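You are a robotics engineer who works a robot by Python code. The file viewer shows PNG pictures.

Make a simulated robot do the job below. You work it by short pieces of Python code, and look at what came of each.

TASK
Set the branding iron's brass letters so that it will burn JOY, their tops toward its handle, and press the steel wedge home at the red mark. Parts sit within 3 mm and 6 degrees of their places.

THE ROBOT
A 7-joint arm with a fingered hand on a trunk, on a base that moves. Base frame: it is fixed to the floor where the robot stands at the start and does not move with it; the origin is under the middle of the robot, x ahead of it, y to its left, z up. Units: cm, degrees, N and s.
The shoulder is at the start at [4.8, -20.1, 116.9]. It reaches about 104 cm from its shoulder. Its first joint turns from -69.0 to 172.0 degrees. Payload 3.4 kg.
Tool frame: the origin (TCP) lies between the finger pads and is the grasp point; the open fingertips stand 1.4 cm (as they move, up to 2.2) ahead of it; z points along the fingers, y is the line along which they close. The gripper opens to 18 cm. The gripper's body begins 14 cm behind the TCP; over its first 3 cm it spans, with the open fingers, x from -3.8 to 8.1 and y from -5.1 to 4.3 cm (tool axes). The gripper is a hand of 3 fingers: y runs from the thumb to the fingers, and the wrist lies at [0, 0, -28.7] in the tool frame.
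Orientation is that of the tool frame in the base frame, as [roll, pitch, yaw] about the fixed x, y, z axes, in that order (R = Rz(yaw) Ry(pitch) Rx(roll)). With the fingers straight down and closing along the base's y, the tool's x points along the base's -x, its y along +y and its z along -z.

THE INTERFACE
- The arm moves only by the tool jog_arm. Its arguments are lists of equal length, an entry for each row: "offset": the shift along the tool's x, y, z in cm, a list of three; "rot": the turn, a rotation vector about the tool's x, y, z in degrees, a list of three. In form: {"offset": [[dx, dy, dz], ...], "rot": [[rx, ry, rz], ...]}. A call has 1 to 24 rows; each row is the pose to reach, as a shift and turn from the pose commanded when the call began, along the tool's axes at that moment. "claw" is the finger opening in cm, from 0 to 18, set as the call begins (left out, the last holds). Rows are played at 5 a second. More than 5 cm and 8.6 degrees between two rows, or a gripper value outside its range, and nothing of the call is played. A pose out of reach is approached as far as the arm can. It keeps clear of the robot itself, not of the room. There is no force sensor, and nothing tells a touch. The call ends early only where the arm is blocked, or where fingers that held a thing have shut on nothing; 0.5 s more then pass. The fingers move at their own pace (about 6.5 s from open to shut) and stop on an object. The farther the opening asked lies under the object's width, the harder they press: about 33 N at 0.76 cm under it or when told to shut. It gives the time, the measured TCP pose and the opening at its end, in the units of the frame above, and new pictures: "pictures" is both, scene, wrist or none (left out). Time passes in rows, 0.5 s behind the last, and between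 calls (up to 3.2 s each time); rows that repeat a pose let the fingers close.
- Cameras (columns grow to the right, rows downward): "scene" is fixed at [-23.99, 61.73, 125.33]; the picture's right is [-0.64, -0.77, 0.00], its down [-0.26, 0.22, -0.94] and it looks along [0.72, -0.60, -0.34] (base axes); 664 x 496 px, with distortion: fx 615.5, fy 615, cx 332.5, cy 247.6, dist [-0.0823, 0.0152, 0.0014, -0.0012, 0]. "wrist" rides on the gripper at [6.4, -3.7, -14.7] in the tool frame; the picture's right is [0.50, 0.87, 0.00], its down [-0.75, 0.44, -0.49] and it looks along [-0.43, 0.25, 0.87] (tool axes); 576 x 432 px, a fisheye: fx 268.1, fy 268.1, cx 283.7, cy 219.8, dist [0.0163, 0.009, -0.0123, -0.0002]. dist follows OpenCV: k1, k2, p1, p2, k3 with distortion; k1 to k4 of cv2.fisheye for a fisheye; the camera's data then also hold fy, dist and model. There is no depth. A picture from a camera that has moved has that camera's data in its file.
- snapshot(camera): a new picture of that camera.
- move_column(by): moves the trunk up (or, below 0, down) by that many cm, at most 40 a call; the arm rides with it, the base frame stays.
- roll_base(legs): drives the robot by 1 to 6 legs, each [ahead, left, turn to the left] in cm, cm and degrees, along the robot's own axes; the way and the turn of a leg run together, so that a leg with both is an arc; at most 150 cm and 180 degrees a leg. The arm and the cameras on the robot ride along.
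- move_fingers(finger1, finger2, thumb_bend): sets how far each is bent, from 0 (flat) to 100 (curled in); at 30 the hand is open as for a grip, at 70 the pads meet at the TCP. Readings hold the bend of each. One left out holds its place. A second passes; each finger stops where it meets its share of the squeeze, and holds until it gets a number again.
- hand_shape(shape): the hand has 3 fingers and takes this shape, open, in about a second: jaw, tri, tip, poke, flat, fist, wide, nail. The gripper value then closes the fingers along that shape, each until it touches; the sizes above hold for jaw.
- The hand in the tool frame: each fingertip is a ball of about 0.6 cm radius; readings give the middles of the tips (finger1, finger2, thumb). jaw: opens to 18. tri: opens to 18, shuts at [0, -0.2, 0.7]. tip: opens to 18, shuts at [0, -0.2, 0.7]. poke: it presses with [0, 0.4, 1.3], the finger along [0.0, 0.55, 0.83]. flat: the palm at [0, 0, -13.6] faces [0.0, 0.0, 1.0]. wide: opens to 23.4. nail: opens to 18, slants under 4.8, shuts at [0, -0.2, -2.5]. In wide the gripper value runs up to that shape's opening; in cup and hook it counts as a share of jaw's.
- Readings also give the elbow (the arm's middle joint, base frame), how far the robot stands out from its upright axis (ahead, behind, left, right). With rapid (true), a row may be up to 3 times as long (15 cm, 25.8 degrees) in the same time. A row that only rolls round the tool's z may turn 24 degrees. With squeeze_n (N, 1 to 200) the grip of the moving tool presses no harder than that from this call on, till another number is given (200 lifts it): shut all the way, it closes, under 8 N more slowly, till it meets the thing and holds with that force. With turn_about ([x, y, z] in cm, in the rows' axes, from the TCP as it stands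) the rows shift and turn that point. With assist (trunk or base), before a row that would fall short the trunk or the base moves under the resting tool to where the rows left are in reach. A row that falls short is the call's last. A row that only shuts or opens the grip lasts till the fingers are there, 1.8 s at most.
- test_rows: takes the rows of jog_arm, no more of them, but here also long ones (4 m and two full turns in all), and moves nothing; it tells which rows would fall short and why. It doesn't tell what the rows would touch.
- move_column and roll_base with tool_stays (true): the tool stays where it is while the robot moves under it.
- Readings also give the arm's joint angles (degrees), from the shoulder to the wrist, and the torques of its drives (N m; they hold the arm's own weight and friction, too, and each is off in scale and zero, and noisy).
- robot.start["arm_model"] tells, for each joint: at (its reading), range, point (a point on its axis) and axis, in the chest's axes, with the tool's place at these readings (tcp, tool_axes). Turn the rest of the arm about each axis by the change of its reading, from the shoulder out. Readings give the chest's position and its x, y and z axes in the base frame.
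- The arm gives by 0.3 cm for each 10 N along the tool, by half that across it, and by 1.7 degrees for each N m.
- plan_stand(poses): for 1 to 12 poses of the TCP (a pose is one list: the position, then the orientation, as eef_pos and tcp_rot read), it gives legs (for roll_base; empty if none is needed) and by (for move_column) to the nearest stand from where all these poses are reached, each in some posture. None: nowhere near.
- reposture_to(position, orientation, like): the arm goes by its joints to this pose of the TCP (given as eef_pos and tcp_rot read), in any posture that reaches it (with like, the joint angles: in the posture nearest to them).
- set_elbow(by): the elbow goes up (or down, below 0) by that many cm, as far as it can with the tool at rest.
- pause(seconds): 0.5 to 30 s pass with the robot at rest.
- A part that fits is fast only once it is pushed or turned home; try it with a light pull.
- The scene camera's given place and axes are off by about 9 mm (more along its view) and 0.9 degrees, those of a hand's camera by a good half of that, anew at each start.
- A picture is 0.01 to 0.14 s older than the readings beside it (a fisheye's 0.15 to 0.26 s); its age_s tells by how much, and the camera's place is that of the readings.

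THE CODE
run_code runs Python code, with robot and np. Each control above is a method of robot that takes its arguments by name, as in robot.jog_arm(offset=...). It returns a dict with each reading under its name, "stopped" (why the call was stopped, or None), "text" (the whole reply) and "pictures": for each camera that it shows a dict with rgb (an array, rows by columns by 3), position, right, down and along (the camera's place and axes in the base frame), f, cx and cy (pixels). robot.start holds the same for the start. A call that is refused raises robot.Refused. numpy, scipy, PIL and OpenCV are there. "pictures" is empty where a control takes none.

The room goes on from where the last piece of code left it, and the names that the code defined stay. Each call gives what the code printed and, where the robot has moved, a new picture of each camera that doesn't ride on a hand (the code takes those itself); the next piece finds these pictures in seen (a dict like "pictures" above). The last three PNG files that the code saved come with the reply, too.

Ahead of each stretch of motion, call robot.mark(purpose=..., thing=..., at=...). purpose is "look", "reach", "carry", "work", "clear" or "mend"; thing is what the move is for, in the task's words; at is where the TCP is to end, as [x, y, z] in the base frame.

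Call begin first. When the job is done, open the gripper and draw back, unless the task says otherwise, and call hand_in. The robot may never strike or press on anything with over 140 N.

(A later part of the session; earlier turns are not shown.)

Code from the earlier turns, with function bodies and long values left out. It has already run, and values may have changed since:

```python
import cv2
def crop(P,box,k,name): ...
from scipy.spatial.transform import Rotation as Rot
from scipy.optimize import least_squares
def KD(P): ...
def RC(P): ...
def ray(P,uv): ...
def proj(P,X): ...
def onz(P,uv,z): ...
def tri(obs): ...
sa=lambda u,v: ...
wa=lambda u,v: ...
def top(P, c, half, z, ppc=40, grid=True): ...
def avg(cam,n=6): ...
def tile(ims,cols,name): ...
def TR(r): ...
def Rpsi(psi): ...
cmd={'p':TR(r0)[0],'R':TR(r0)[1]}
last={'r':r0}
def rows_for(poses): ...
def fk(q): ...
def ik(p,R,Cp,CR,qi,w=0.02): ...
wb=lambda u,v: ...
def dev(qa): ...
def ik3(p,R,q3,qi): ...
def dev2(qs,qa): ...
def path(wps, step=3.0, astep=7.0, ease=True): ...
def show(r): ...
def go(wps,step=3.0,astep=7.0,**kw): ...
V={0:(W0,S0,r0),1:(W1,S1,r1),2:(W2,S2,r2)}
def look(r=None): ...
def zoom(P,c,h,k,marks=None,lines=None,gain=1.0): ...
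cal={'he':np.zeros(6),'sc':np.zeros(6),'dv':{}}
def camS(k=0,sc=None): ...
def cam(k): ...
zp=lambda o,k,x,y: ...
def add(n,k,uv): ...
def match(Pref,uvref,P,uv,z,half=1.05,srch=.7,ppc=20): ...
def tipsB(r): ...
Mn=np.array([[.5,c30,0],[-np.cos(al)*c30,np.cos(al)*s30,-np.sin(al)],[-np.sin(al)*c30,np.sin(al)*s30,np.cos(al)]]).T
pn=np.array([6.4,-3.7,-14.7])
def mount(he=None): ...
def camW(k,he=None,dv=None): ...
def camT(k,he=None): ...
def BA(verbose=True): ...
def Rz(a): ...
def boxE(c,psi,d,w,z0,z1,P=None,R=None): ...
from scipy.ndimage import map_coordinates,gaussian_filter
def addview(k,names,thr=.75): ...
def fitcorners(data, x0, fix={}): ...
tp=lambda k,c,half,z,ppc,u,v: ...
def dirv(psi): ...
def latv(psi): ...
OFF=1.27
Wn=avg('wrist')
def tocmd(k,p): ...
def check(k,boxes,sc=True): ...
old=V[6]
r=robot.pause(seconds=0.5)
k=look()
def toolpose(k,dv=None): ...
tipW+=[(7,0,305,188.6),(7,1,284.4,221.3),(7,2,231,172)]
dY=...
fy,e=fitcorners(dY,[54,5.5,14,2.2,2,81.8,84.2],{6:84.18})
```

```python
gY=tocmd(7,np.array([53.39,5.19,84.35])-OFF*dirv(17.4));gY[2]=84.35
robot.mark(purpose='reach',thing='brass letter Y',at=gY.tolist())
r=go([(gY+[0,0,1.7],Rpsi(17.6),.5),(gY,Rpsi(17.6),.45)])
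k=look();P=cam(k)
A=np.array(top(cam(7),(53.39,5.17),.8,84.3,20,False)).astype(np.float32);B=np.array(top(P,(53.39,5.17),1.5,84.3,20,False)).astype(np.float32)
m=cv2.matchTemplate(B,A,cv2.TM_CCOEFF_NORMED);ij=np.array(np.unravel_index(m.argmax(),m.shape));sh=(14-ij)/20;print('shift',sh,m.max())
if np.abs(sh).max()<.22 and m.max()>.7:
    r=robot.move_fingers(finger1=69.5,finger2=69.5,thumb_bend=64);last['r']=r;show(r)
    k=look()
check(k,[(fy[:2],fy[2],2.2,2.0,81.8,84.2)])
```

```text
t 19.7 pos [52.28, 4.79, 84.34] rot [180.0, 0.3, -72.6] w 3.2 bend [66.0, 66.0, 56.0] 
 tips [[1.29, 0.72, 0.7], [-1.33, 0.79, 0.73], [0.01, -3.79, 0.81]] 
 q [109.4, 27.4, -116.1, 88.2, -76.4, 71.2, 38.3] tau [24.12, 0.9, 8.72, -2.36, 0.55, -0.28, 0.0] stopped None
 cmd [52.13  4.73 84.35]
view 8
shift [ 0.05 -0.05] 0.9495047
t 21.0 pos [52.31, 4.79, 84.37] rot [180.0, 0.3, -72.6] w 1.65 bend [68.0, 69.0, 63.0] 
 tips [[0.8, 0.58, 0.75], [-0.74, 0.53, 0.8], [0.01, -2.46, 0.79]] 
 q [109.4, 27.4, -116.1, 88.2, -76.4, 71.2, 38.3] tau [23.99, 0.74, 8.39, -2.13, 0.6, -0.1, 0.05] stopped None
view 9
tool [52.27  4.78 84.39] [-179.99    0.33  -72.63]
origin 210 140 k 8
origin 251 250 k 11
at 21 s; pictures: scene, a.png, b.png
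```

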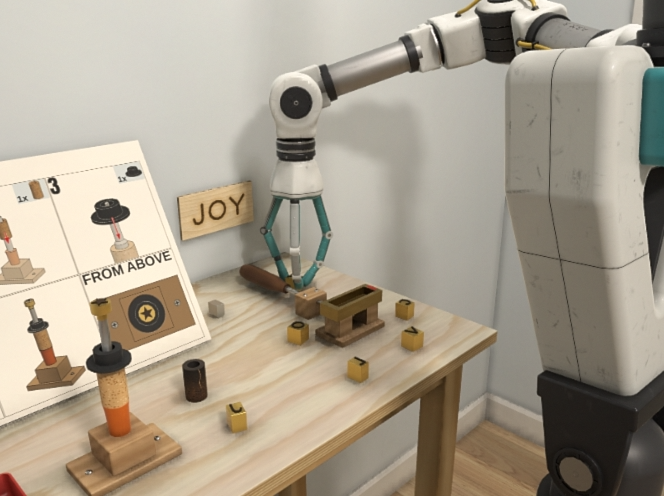

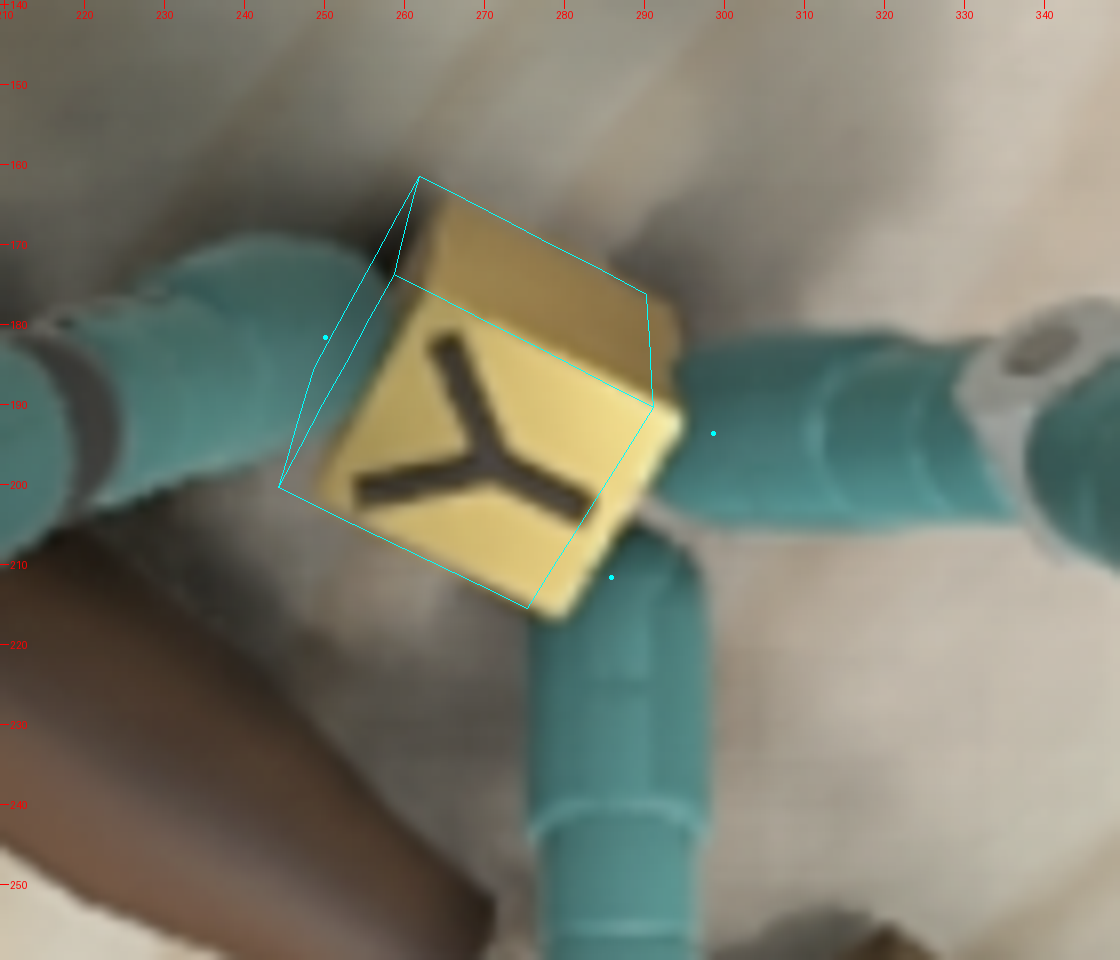

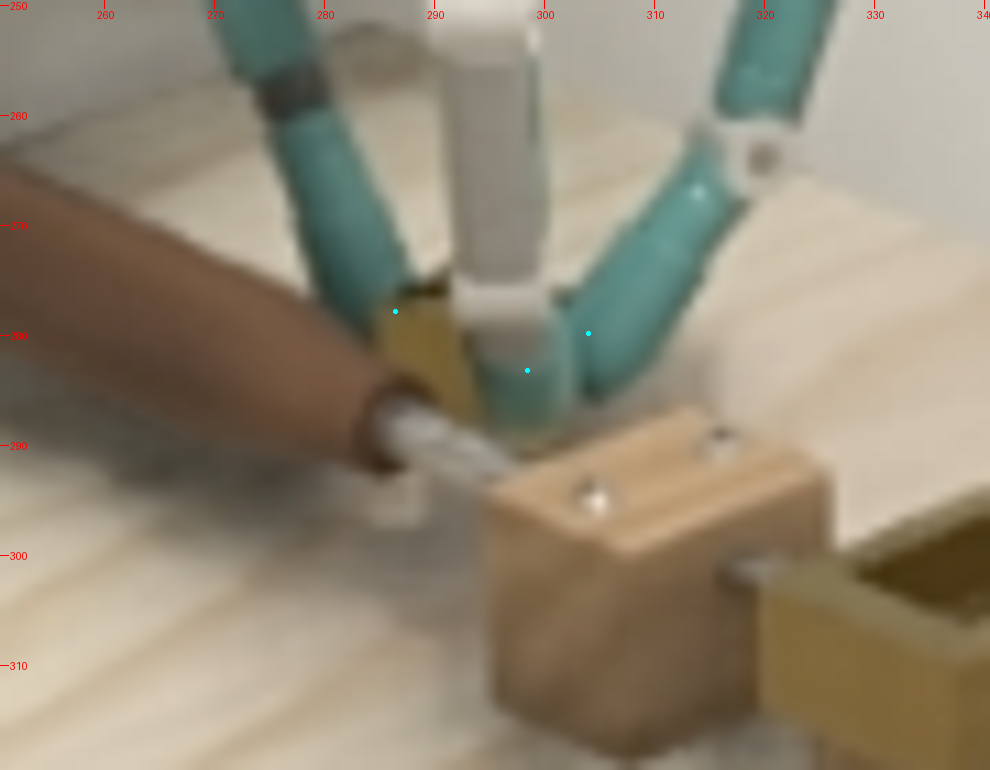

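```python
PS=5.1;EL=np.array([35.78,11.32,0]);ZR=87.46
def slot(s,z,a=0): return EL-s*latv(PS)+a*dirv(PS)+[0,0,z]
tY=slot(1.35,89.0)-0.97*dirv(PS)
robot.mark(purpose='carry',thing='brass letter Y',at=tY.tolist())
r=go([(gY+[0,0,1.5],Rpsi(17.6),.8),(gY+[-.3,0,4.5],Rpsi(17),1.5),(gY+[-4,1.2,7.2],Rpsi(14),2),(tY+[1.5,-.5,2.9],Rpsi(PS),2.5),(tY+[0,0,2.1],Rpsi(PS),1),(tY+[0,0,1.7],Rpsi(PS),.3),(tY+[0,0,1.65],Rpsi(PS),.3)])
k=look()
def slotE(L=7.46,Wd=2.24,z=None,dp=1.0):
    z=ZR if z is None else z
    c=[slot(0,z,Wd/2),slot(0,z,-Wd/2),slot(L,z,-Wd/2),slot(L,z,Wd/2)];o=[slot(-.9,z,1.67),slot(-.9,z,-1.67),slot(L+.88,z,-1.67),slot(L+.88,z,1.67)]
    return [(c[i],c[i-1]) for i in range(4)]+[(o[i],o[i-1]) for i in range(4)]
zoom(cam(k),(290,150),(70,85),7,lines=slotE(),gain=1.4).save('a.png');zoom(cam(k),(290,150),(70,85),7,gain=1.4).save('c.png')
zoom(camS(k),(345,290),(45,35),11,lines=slotE(),gain=1.4).save('b.png')
```

```text
t 25.0 pos [35.06, 10.03, 90.7] rot [-179.9, 0.2, -84.9] w 1.61 bend [69.0, 69.0, 63.0] 
 tips [[0.83, 0.54, 0.63], [-0.9, 0.42, 0.66], [-0.05, -2.57, 1.01]] 
 q [120.5, 25.4, -113.4, 115.8, -74.1, 70.1, 77.8] tau [20.91, 1.36, 8.52, -2.67, 0.54, -0.31, 0.08] stopped None
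 cmd [34.93  9.89 90.65]
view 10
origin 220 65 k 7
origin 220 65 k 7
origin 300 255 k 11
at 25 s; pictures: scene, a.png, c.png, b.png
```

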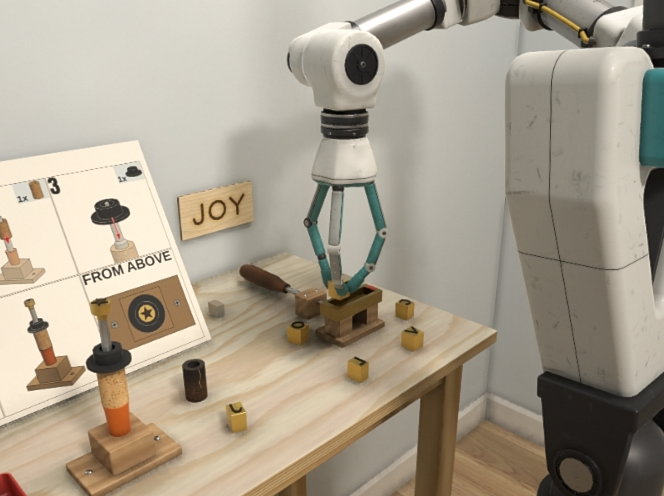

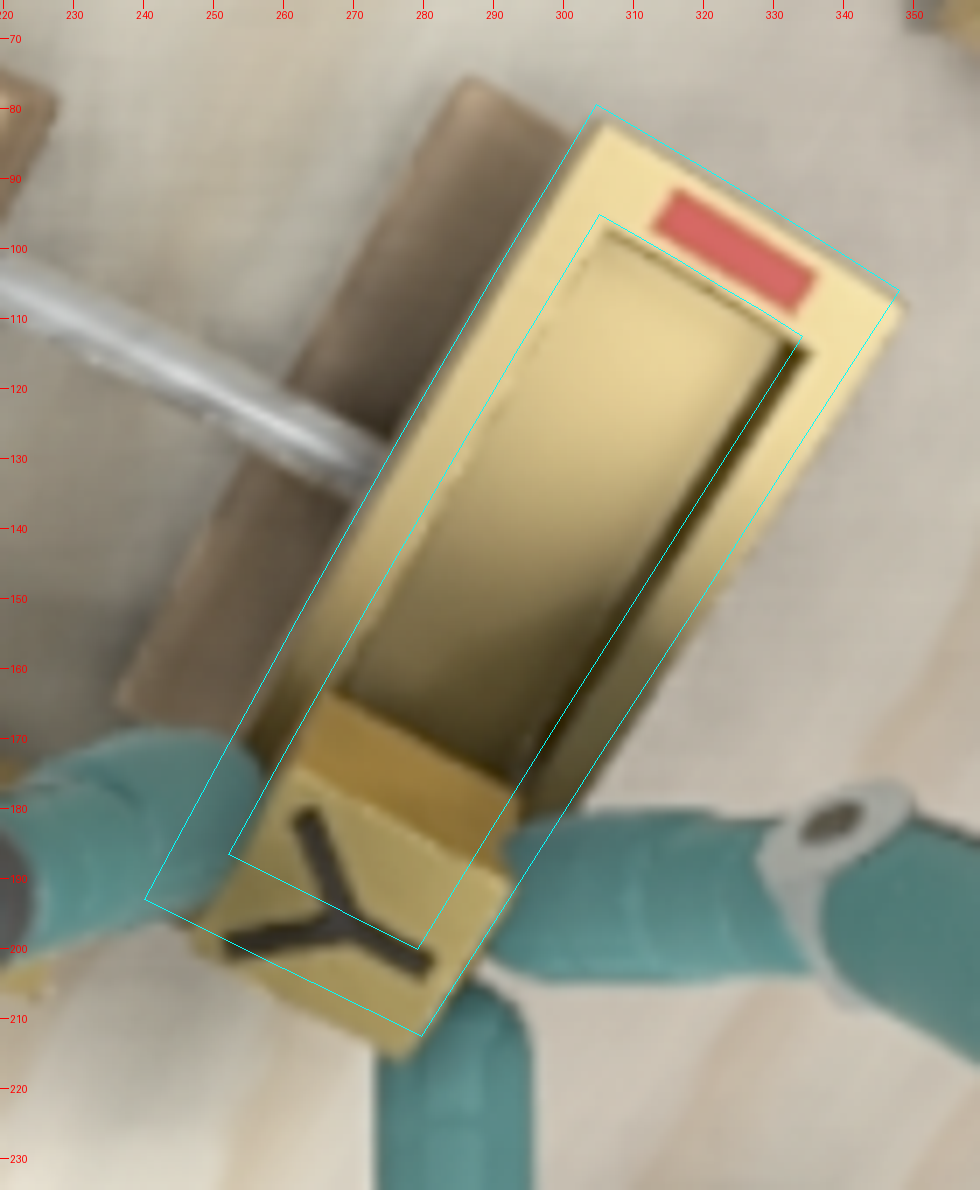

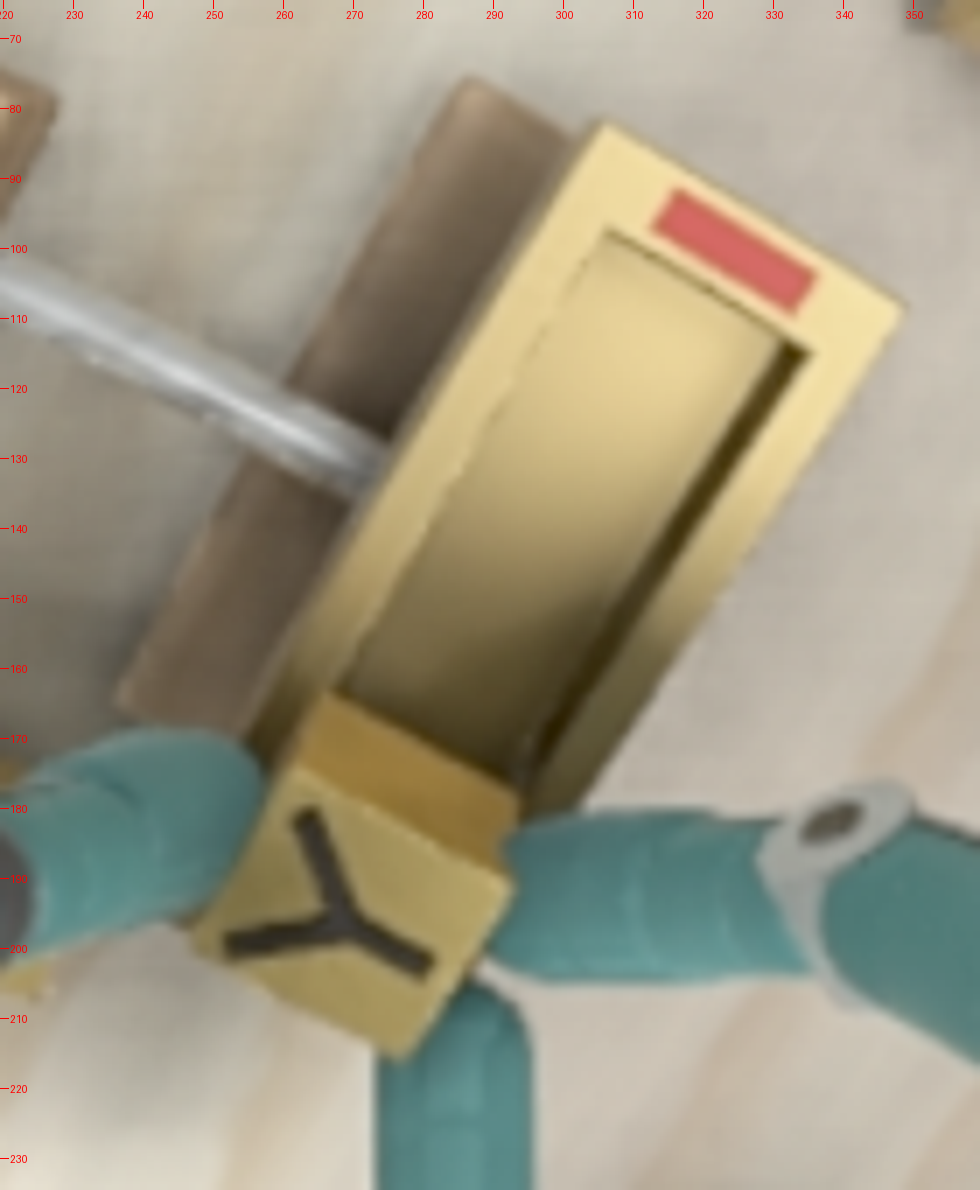

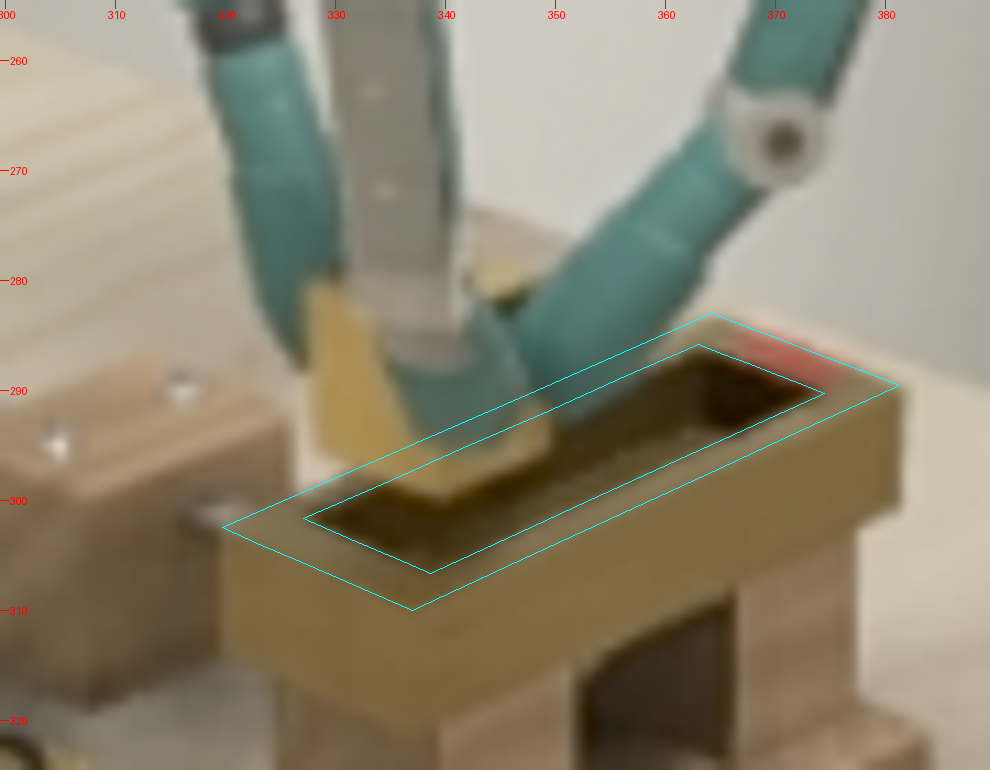

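```python
def edgepts(P,a,b,n=10,rng_=2.0,t=(.12,.88),mask=True):
    # subpixel colour-gradient maxima near the projected segment a-b
    img=P['rgb'].astype(float);out=[]
    ts=np.linspace(t[0],t[1],n);Xs=a+np.outer(ts,b-a);uv=np.atleast_2d(proj(P,Xs));tg=np.atleast_2d(proj(P,Xs+(b-a)*.01))-uv
    tg/=np.linalg.norm(tg,axis=1)[:,None];nr=np.c_[-tg[:,1],tg[:,0]];ss=np.arange(-rng_-1,rng_+1.01,.1)
    for tt,u,nn,g in zip(ts,uv,nr,tg):
        pr=0
        for o in (-1,0,1):
            xy=(u+o*g+np.outer(ss,nn)).astype(np.float32)
            pr=pr+np.stack([map_coordinates(P.setdefault('_sp',None) if False else img[max(0,int(u[1])-10):int(u[1])+11,max(0,int(u[0])-10):int(u[0])+11,c],[xy[:,1]-max(0,int(u[1])-10),xy[:,0]-max(0,int(u[0])-10)],order=3) for c in range(3)],1)/3
        if mask and ((pr[:,1]-pr[:,0])>8).any(): teal=True
        else: teal=False
        gr=np.linalg.norm(pr[10:]-pr[:-10],axis=1);s2=ss[5:-5];gr2=gr*(np.abs(s2)<=rng_);i=gr2.argmax()
        if abs(s2[i])<rng_-.1 and gr[i]>5: out.append((tt,u+s2[i]*nn,nn,gr[i],teal))
    return out
def fitedges(model,x0,cams,prior=None,iters=(2.5,1.5,1.2),dropteal=False,wts=None):
    # model(x,P)->list of (a,b[,trange])
    x=np.array(x0,float)
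    for rg in iters:
        data=[]
        for ci,P in enumerate(cams):
            for ei,E in enumerate(model(x,ci)):
                n=max(3,int(np.linalg.norm(proj(P,E[0])-proj(P,E[1]))*((E[2][1]-E[2][0]) if len(E)>2 else .76)/2))
                for tt,u,nn,g,teal in edgepts(P,E[0],E[1],n,rg,*E[2:3]):
                    if not(teal and dropteal): data.append((ci,ei,tt,u,nn,g))
        def f(x):
            res=[]
            for ci,P in enumerate(cams):
                M=model(x,ci);D=[d for d in data if d[0]==ci]
                if not D: continue
                uv=np.atleast_2d(proj(P,np.array([M[d[1]][0]+d[2]*(M[d[1]][1]-M[d[1]][0]) for d in D])))
                res+=[(uv[i]-d[3])@d[4]/.3*(1 if wts is None else wts[ci]) for i,d in enumerate(D)]
            return np.r_[res,prior(x) if prior else []]
        s=least_squares(f,x,loss='cauchy',f_scale=1.5);x=s.x
    sd=np.sqrt(np.diag(np.linalg.pinv(s.jac.T@s.jac)))
    return x,sd,data
# slot in view 10: x=[a,s,psi,z,Wd,Wo,wall]
def slotM(x,ci,smax=4.6):
    O=slot(7.44+x[1],x[3],x[0]);d=dirv(x[2]);l=latv(x[2]);p=lambda a,s:O+a*d+s*l
    return [(p(x[4]/2,0),p(x[4]/2,smax),(.05,1)),(p(-x[4]/2,0),p(-x[4]/2,smax),(.05,1)),(p(x[5]/2,-x[6]),p(x[5]/2,smax),(.05,1)),(p(-x[5]/2,-x[6]),p(-x[5]/2,smax),(.05,1)),(p(x[5]/2,-x[6]),p(-x[5]/2,-x[6]))]
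P=cam(10)
xs,sd,D=fitedges(slotM,[-.14,-.08,5.1,ZR,2.26,3.34,.88],[P],prior=lambda x:[(x[3]-ZR)*100,(x[6]-.88)*100],iters=(1.5,1.2));print(xs,sd)
zoom(P,(300,130),(55,55),10,marks=[d[3] for d in D],lines=[e[:2] for e in slotM(xs,0)],gain=1.4).save('a.png')
zoom(P,(272,190),(32,32),16,gain=1.5).save('b.png')
top(P,(36,7.5),(2.5,5.5),ZR,100).save('c.png')
```

```text
[-0.13 -0.11  4.97 87.46  2.28  3.35  0.88] [0.   0.01 0.08 0.01 0.01 0.01 0.01]
origin 245 75 k 10
origin 240 158 k 16
at 25 s; pictures: a.png, b.png, c.png
```

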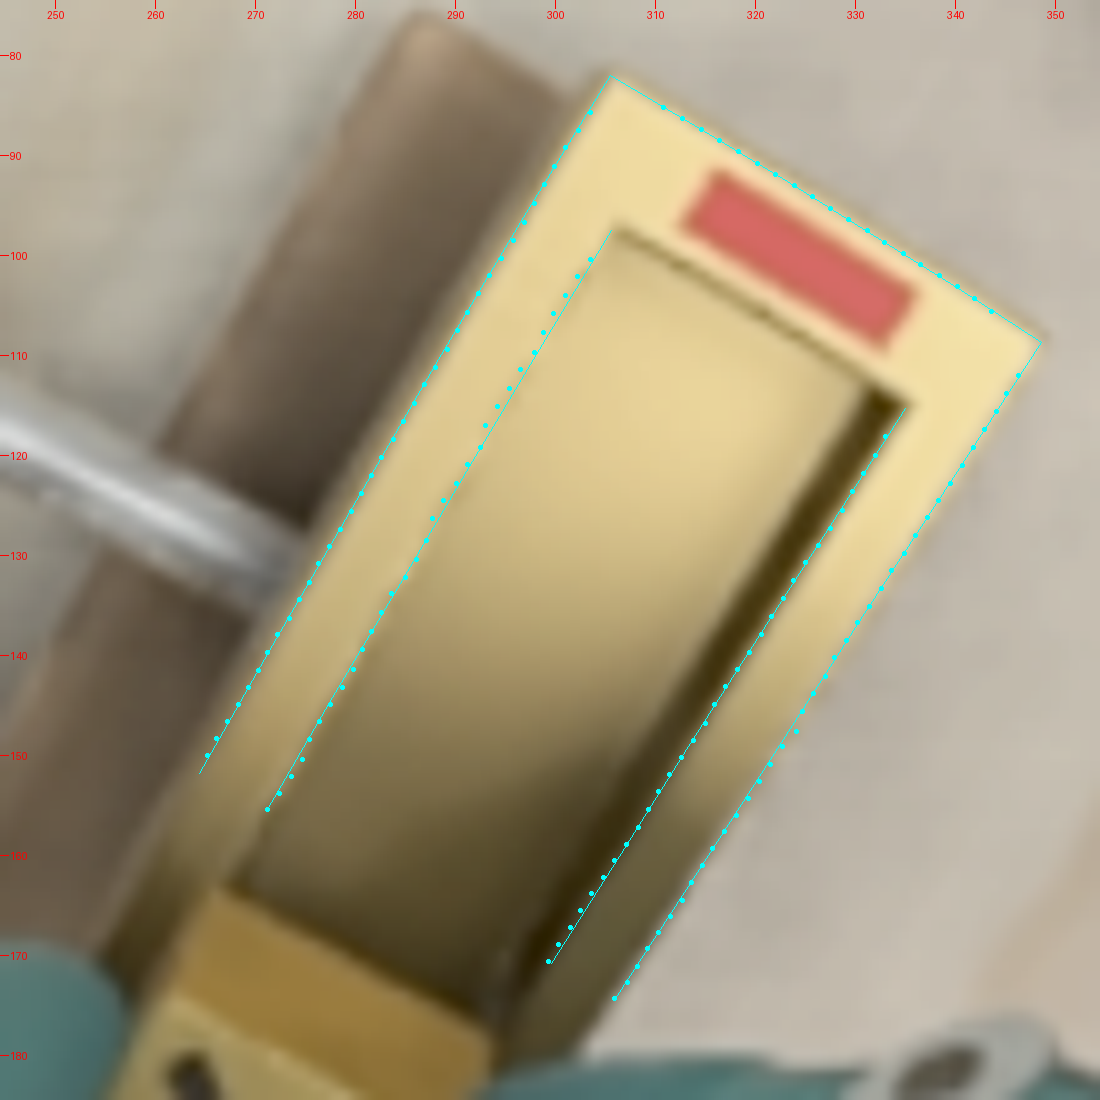

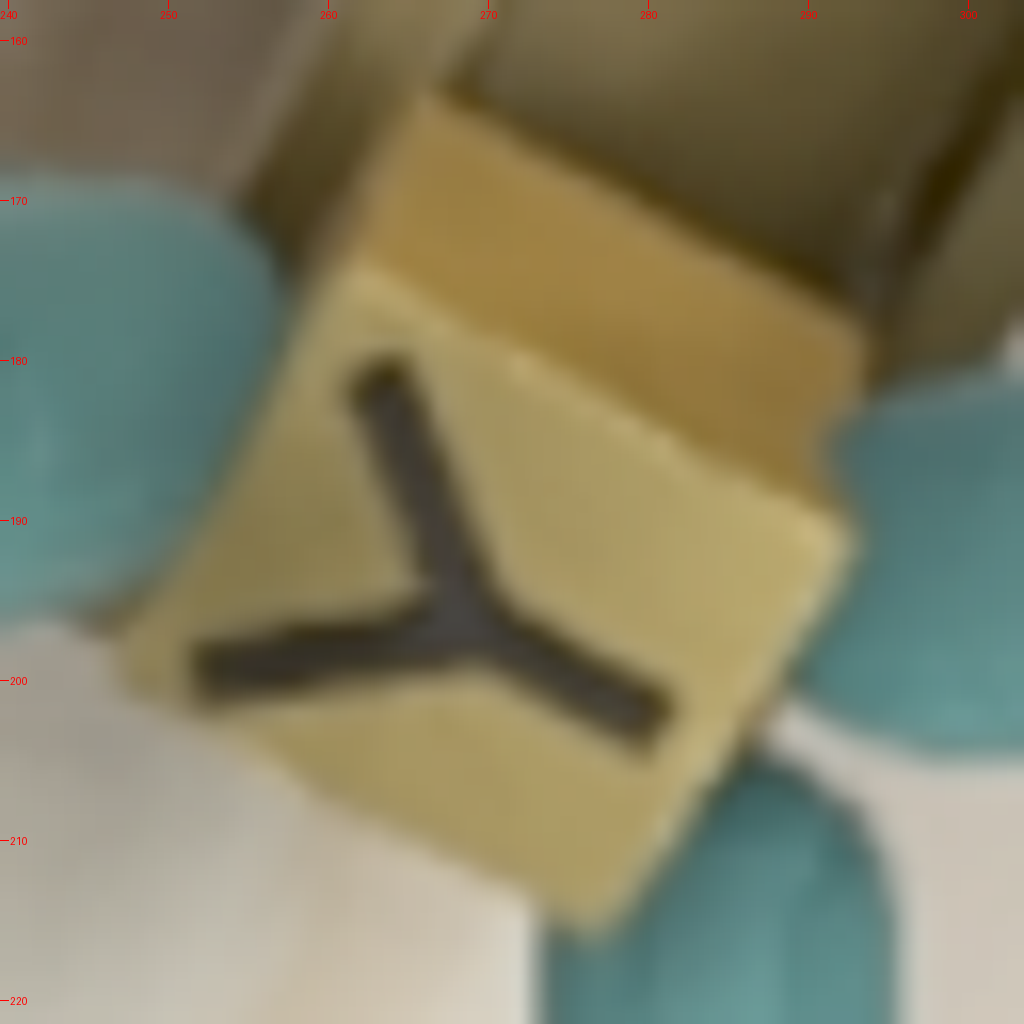

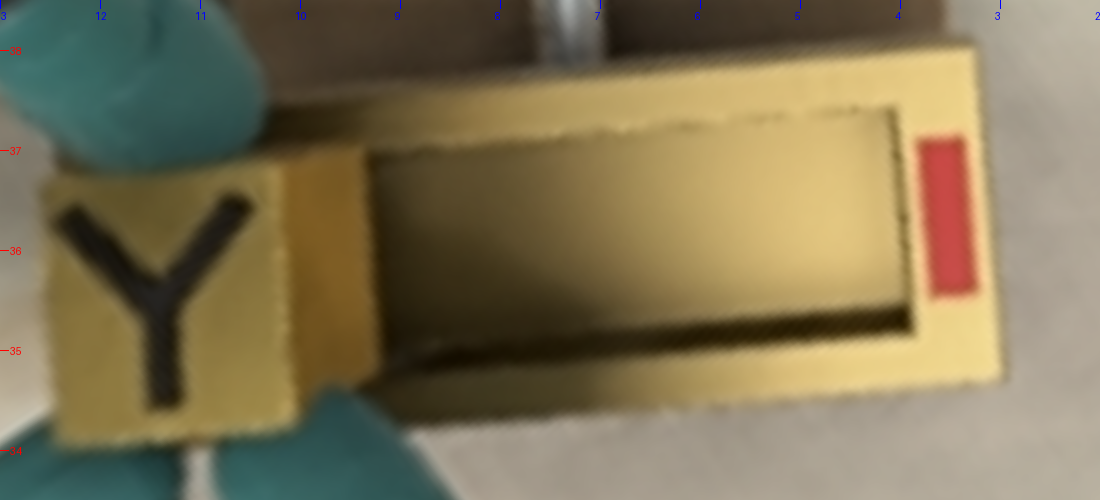

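```python
def blkR(x): return Rz(x[3])@Rot.from_euler('yx',[x[4],x[5]],degrees=True).as_matrix()
def blkP(x,s): return x[:3]+blkR(x)@np.array([s[0]*x[6]/2,s[1]*x[7]/2,s[2]*x[8]])   # x: bottom centre, psi,pitch,roll,d,w,h
def fit6(data,x0,sig):
    x0=np.array(x0,float)
    def f(x): return np.r_[np.ravel([(proj(d[0],blkP(x,d[1]))-d[2])/(d[3] if len(d)>3 else .35) for d in data]),(x-x0)/sig]
    s=least_squares(f,x0);return s.x,np.sqrt(np.diag(np.linalg.inv(s.jac.T@s.jac))),np.abs(s.fun).max()
def inslot(p,xs):
    O=slot(7.44+xs[1],xs[3],xs[0]);v=np.array(p)-O;return np.array([v@dirv(xs[2]),7.44-v@latv(xs[2]),v[2]])
def report(xb,xs):
    print('bottom corners (across, along from Y end, over rim):',[inslot(blkP(xb,s),xs).round(2).tolist() for s in [(1,1,0),(-1,1,0),(1,-1,0),(-1,-1,0)]],'centre',inslot(xb[:3],xs),'dyaw %.2f'%(xb[3]-xs[2]))
dY=[(P,s,zp((240,158),16,*xy)) for s,xy in [((1,1,1),(103,672)),((1,-1,1),(345,255)),((-1,-1,1),(866,522)),((-1,1,1),(598,945)),((1,-1,0),(420,84)),((-1,-1,0),(872,325))]]
x0=[36,10,88.1,5,0,0,2.2,2.0,2.4]
xb,sd,e=fit6(dY,x0,[1,1,.1,5,8,5,.02,.04,.04]);print(xb,sd,e);report(xb,xs)
Sx=cam('s');dS=[(Sx,s,zp((300,255),11,*xy),1.0) for s,xy in [((1,1,0),(314,448)),((-1,1,0),(442,503)),((-1,-1,0),(552,446)),((1,1,1),(303,285))]]
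xb2,sd,e=fit6(dY+dS,x0,[1,1,.1,5,8,5,.02,.04,.04]);print(xb2,sd,e);report(xb2,xs)
xb3,sd,e=fit6(dS,x0,[1,1,.05,1,8,5,.02,.04,.04]);print(xb3,sd,e)
def blkM(x,ci):
    p=lambda *s:blkP(x,s)
    return [(p(1,1,1),p(1,-1,1)),(p(1,-1,1),p(-1,-1,1)),(p(-1,-1,1),p(-1,1,1)),(p(-1,1,1),p(1,1,1)),(p(1,-1,0),p(-1,-1,0)),(p(1,-1,0),p(1,-1,1),(.2,.8)),(p(-1,-1,0),p(-1,-1,1),(.12,.3))]
xe,sd,D=fitedges(blkM,xb,[P],prior=lambda x:(x-x0)/[1,1,.1,5,8,5,.02,.04,.04],iters=(1.2,1.0));print(xe,sd);report(xe,xs)
zoom(P,(272,190),(32,32),16,gain=1.5,marks=[d[3] for d in D],lines=[e[:2] for e in blkM(xe,0)]).save('b.png')
```

```text
[35.96 10.06 88.12  5.14  3.9   1.    2.2   2.02  2.4 ] [0.03 0.04 0.09 0.44 0.54 0.62 0.02 0.02 0.04] 1.4484848872373441
bottom corners (across, along from Y end, over rim): [[1.28, 0.36, 0.61], [-0.91, 0.37, 0.75], [1.29, 2.38, 0.57], [-0.91, 2.39, 0.72]] centre [0.19 1.38 0.66] dyaw 0.17
[35.98 10.03 88.21  5.11  3.85  1.    2.2   2.01  2.4 ] [0.02 0.03 0.05 0.43 0.52 0.6  0.01 0.02 0.04] 1.5231999075630906
bottom corners (across, along from Y end, over rim): [[1.3, 0.4, 0.69], [-0.89, 0.41, 0.84], [1.3, 2.41, 0.66], [-0.89, 2.42, 0.81]] centre [0.2  1.41 0.75] dyaw 0.14
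[36.34  9.74 88.1   5.04  1.06 -2.37  2.2   2.    2.4 ] [0.17 0.15 0.05 0.99 3.94 3.37 0.02 0.04 0.04] 0.4746920715867612
[35.97 10.08 88.11  4.75  2.87  0.89  2.2   1.99  2.41] [0.03 0.03 0.08 0.39 0.51 0.38 0.01 0.02 0.04]
bottom corners (across, along from Y end, over rim): [[1.3, 0.37, 0.61], [-0.9, 0.36, 0.72], [1.3, 2.36, 0.58], [-0.9, 2.35, 0.69]] centre [0.2  1.36 0.65] dyaw -0.22
origin 240 158 k 16
at 25 s; pictures: b.png
```

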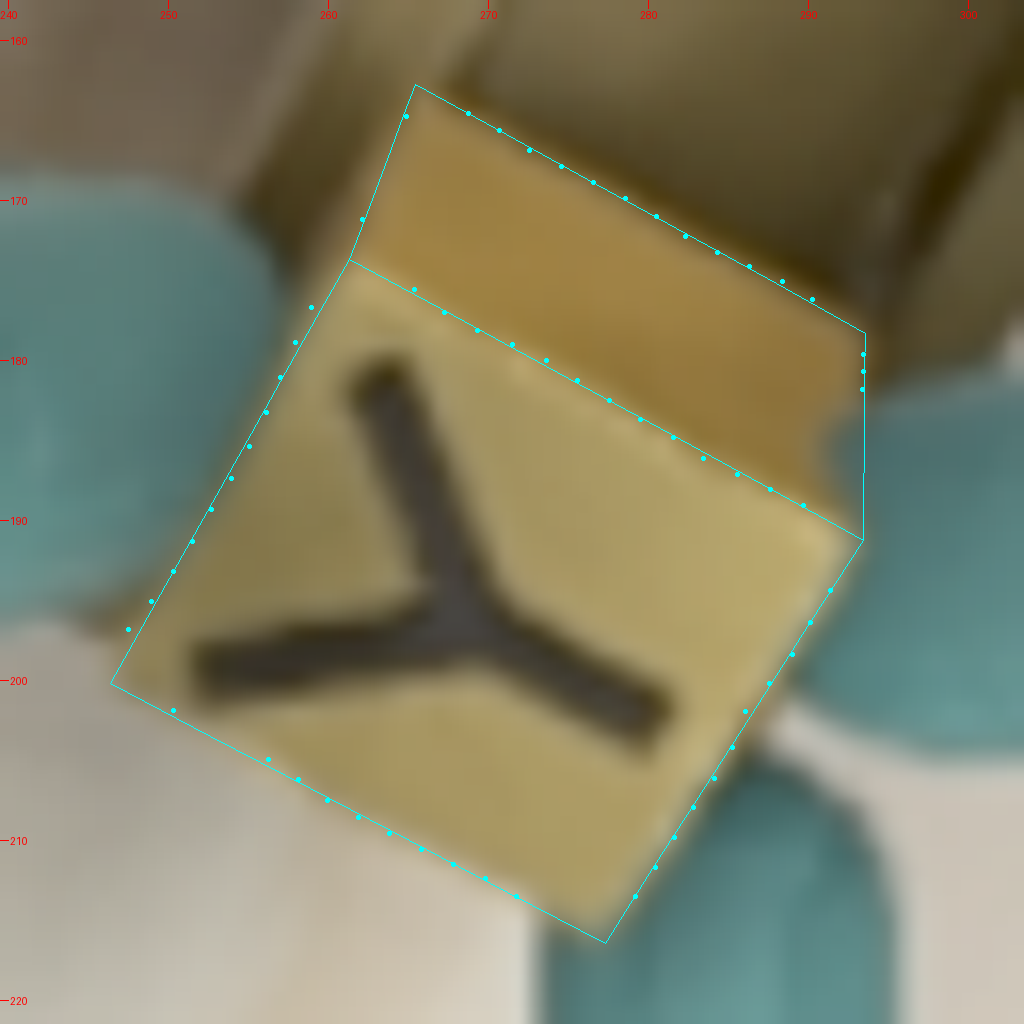

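```python
def corr(k,pivot,da=0,ds=0,dz=0,pitch=0,roll=0,yaw=0):
    D=Rot.from_rotvec(pitch*latv(PS)+roll*dirv(PS)+np.array([0,0,yaw]),degrees=True).as_matrix()
    v=toolpose(k)[0]-np.array(pivot)
    return cmd['p']+D@v-v+da*dirv(PS)-ds*latv(PS)+[0,0,dz],D@cmd['R']
def carry_x(x,k0,k1):
    p0,R0=toolpose(k0);p1,R1=toolpose(k1);D=R1@R0.T;y=np.array(x,float);y[:3]=p1+D@(x[:3]-p0)
    e=Rot.from_matrix(D@blkR(x)).as_euler('yxz',degrees=True);y[3:6]=e[2],e[0],e[1];return y
def measure(k,xprev,kprev,xs0,smax=4.6,dims=(2.2,2.0,2.4),bm=None):
    P=cam(k)
    best=None
    xs,sd,D=fitedges(lambda x,ci:slotM(x,ci,smax),xs0,[P],prior=lambda x:[(x[3]-ZR)*100,(x[6]-.88)*100,(x[4]-2.28)*50,(x[5]-3.35)*50,(x[2]-5)/.3],iters=(3,1.5,1.2));print('slot',xs)
    x0=carry_x(xprev,kprev,k);x1=x0.copy();x1[6:]=dims
    xe,sd,D2=fitedges(bm or blkM,x0,[P],prior=lambda x:(x-x1)/[1,1,.06,5,8,5,.02,.04,.04],iters=(2,1.2,1.0));print('block',xe);report(xe,xs)
    zoom(P,(285,165),(55,60),9,marks=[d[3] for d in D+D2],lines=[e[:2] for e in slotM(xs,0,smax)+(bm or blkM)(xe,0)],gain=1.4).save('a.png')
    zoom(camS(k),(350,290),(45,35),11,gain=1.4).save('b.png')
    return xe,xs
p,R=corr(10,xe[:3],da=-.2,dz=-.45,pitch=-2.6,roll=-.6)
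r=go([(p,R,.2)],astep=.9);r=robot.pause(seconds=.5);last['r']=r
k=look();xe11,xs11=measure(k,xe,10,xs)
```

```text
t 26.1 pos [34.61, 10.01, 90.22] rot [-177.5, -0.7, -85.0] w 1.61 bend [69.0, 69.0, 63.0] 
 tips [[0.83, 0.54, 0.63], [-0.9, 0.42, 0.66], [-0.05, -2.57, 1.01]] 
 q [121.4, 24.3, -113.8, 118.2, -76.9, 69.2, 81.7] tau [20.42, 1.48, 7.9, -2.8, 0.58, -0.23, 0.01] stopped None
 cmd [34.62  9.89 90.16]
view 11
slot [-0.1  -0.12  4.87 87.46  2.3   3.38  0.88]
block [35.67 10.07 87.72  5.05  0.57  0.11  2.2   2.09  2.41]
bottom corners (across, along from Y end, over rim): [[0.96, 0.3, 0.25], [-1.24, 0.31, 0.28], [0.97, 2.39, 0.25], [-1.24, 2.4, 0.27]] centre [-0.14  1.35  0.26] dyaw 0.18
origin 230 105 k 9
origin 305 255 k 11
at 27 s; pictures: scene, a.png, b.png
```

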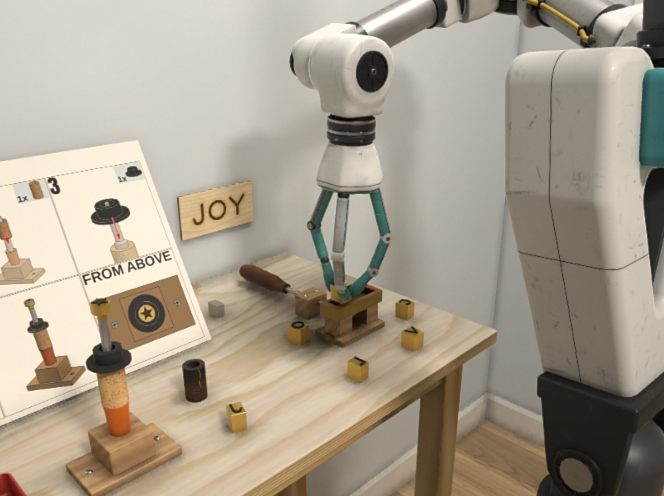

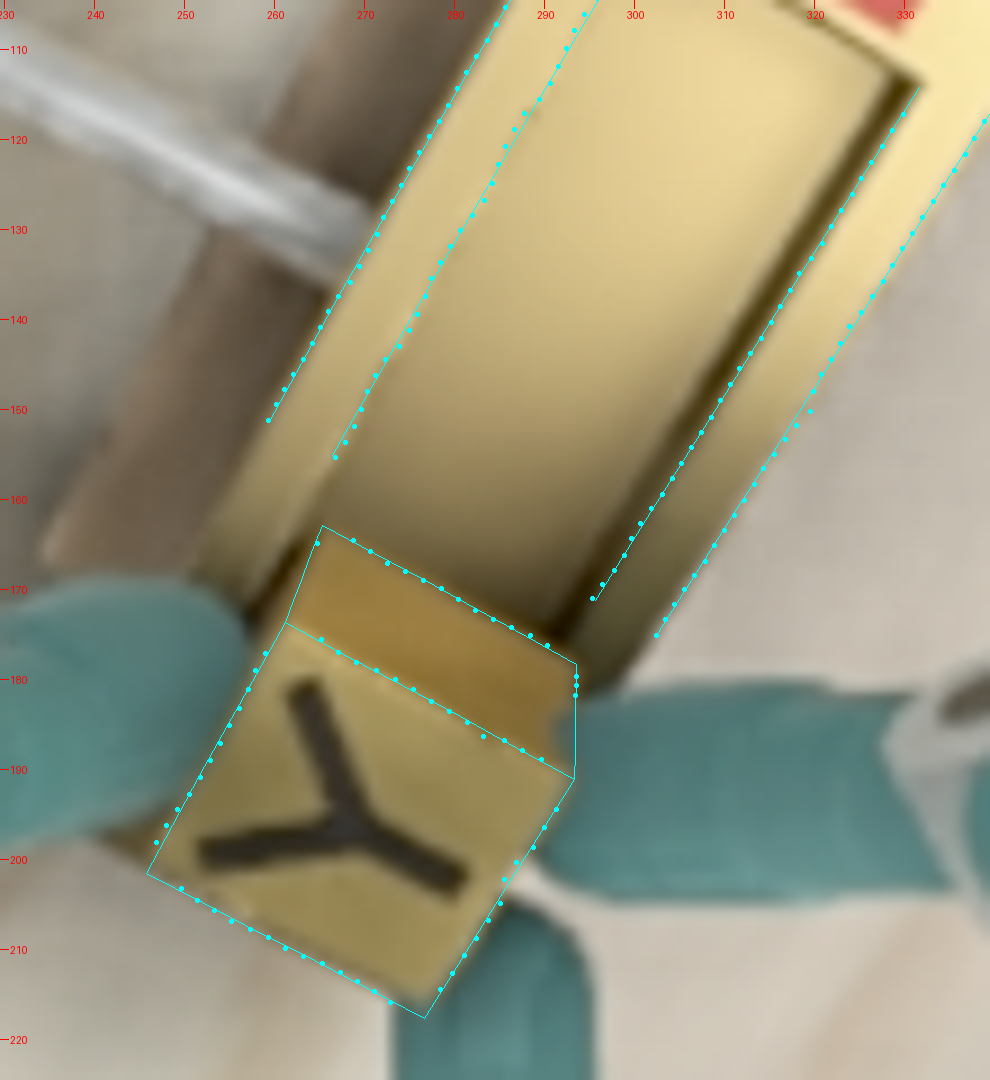

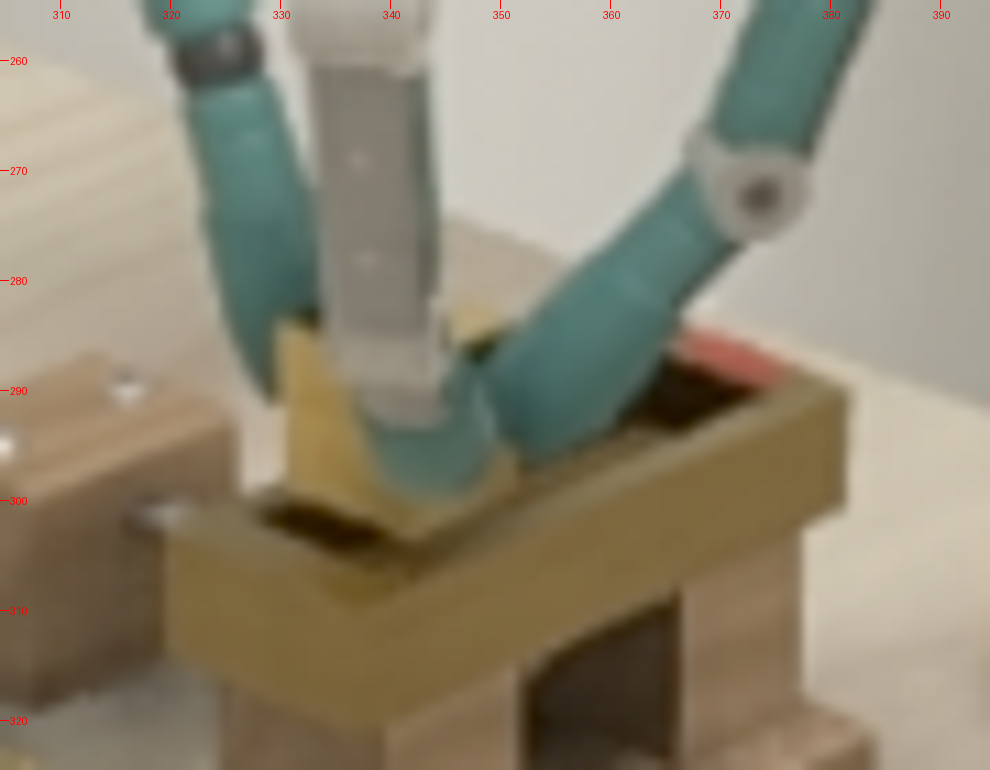

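```python
p,R=corr(11,xe11[:3],da=.13,dz=-.15)
r=go([(p,R,.1)]);r=robot.pause(seconds=.5);last['r']=r
k=look();xe12,xs12=measure(k,xe11,11,xs11,dims=(2.2,2.1,2.4))
```

```text
t 27.2 pos [34.68, 9.88, 90.09] rot [-177.5, -0.7, -85.1] w 1.61 bend [69.0, 69.0, 63.0] 
 tips [[0.83, 0.54, 0.63], [-0.9, 0.42, 0.66], [-0.05, -2.57, 1.01]] 
 q [121.3, 24.3, -113.9, 118.0, -77.1, 69.1, 81.6] tau [19.72, 0.73, 7.76, -3.04, 0.49, -0.29, 0.0] stopped None
 cmd [34.75  9.9  90.01]
view 12
slot [-0.14 -0.16  4.78 87.46  2.3   3.38  0.88]
block [35.74 10.01 87.58  5.06  0.4   0.07  2.2   2.11  2.41]
bottom corners (across, along from Y end, over rim): [[1.05, 0.4, 0.11], [-1.15, 0.42, 0.12], [1.06, 2.51, 0.11], [-1.14, 2.52, 0.12]] centre [-0.05  1.46  0.12] dyaw 0.28
origin 230 105 k 9
origin 305 255 k 11
at 28 s; pictures: scene, a.png, b.png
```

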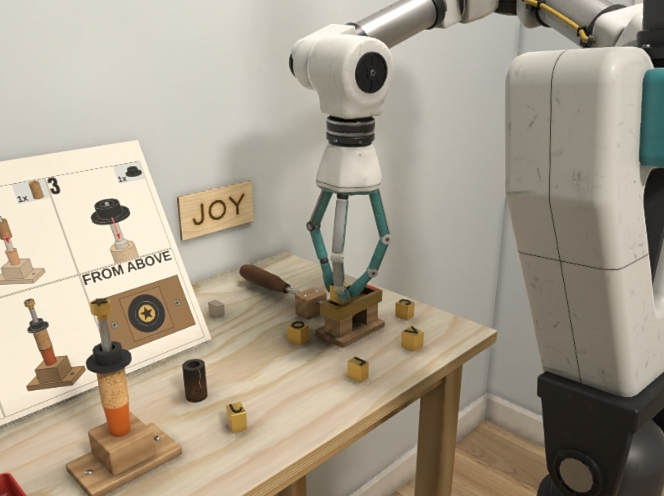

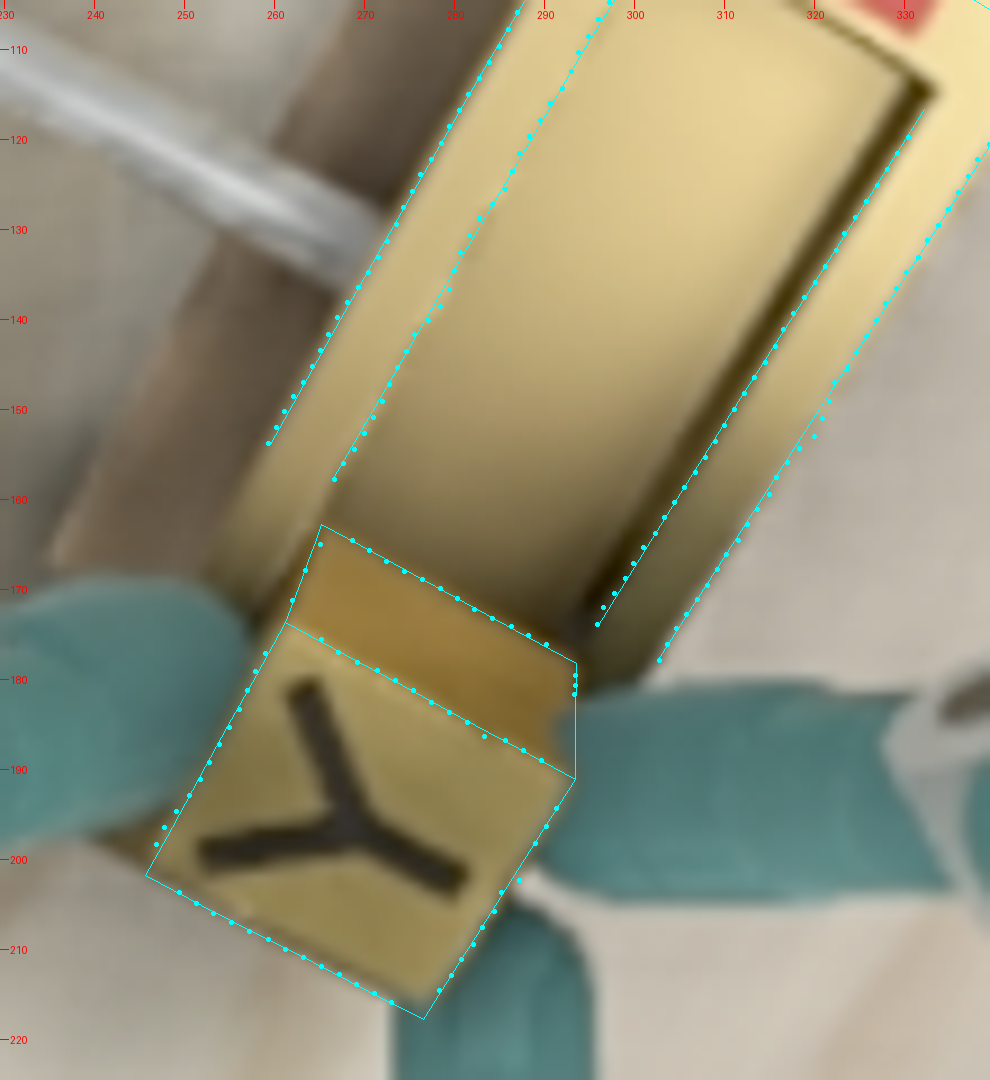

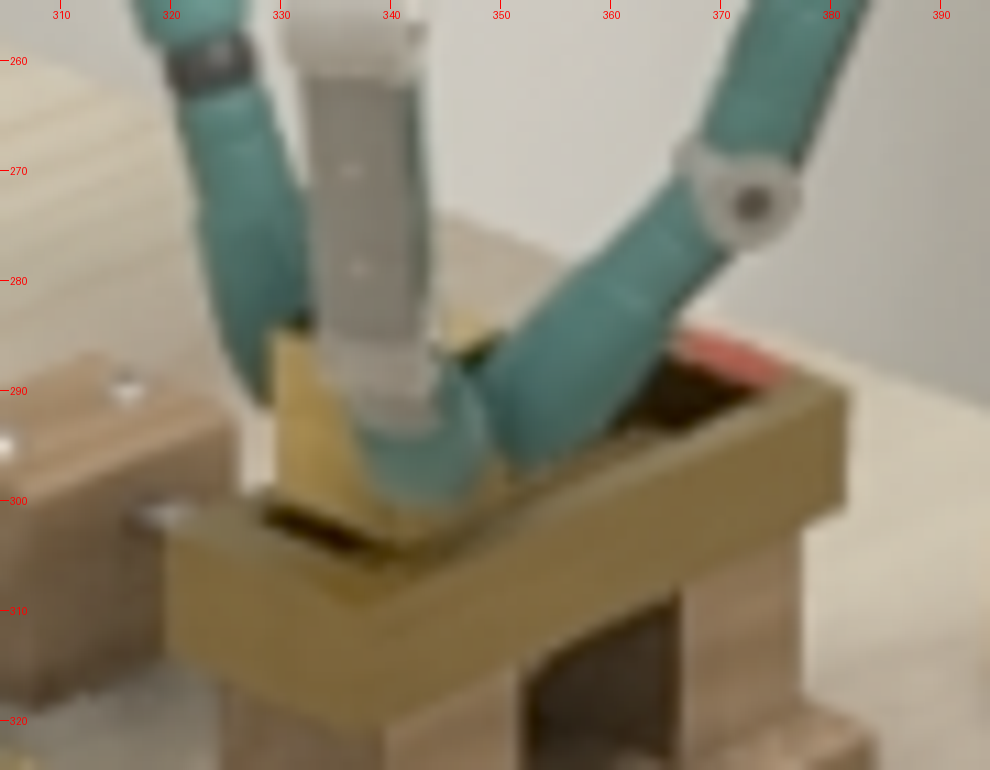

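```python
p,R=corr(12,xe12[:3],da=.06,dz=-.03)
r=go([(p,R,.1),(p+[0,0,-.5],R,.13)])
k=look();xe13,xs13=measure(k,xe12,12,xs12,dims=(2.2,2.1,2.4))
```

```text
t 28.9 pos [34.73, 9.79, 89.71] rot [-177.3, -0.7, -85.0] w 1.64 bend [69.0, 69.0, 63.0] 
 tips [[0.83, 0.54, 0.63], [-0.79, 0.48, 0.74], [-0.05, -2.57, 1.01]] 
 q [120.9, 24.3, -114.1, 117.9, -77.6, 68.9, 81.7] tau [17.8, 1.19, 5.92, -2.43, -0.01, -0.37, 0.03] stopped None
 cmd [34.81  9.9  89.48]
view 13
slot [-0.19 -0.12  4.81 87.46  2.28  3.36  0.88]
block [35.83 10.01 87.23  5.04 -1.52  0.86  2.2   2.19  2.4 ]
bottom corners (across, along from Y end, over rim): [[1.19, 0.32, -0.18], [-1.01, 0.33, -0.24], [1.2, 2.51, -0.22], [-1.0, 2.52, -0.27]] centre [ 0.1   1.42 -0.23] dyaw 0.22
origin 230 105 k 9
origin 305 255 k 11
at 29 s; pictures: scene, a.png, b.png
```

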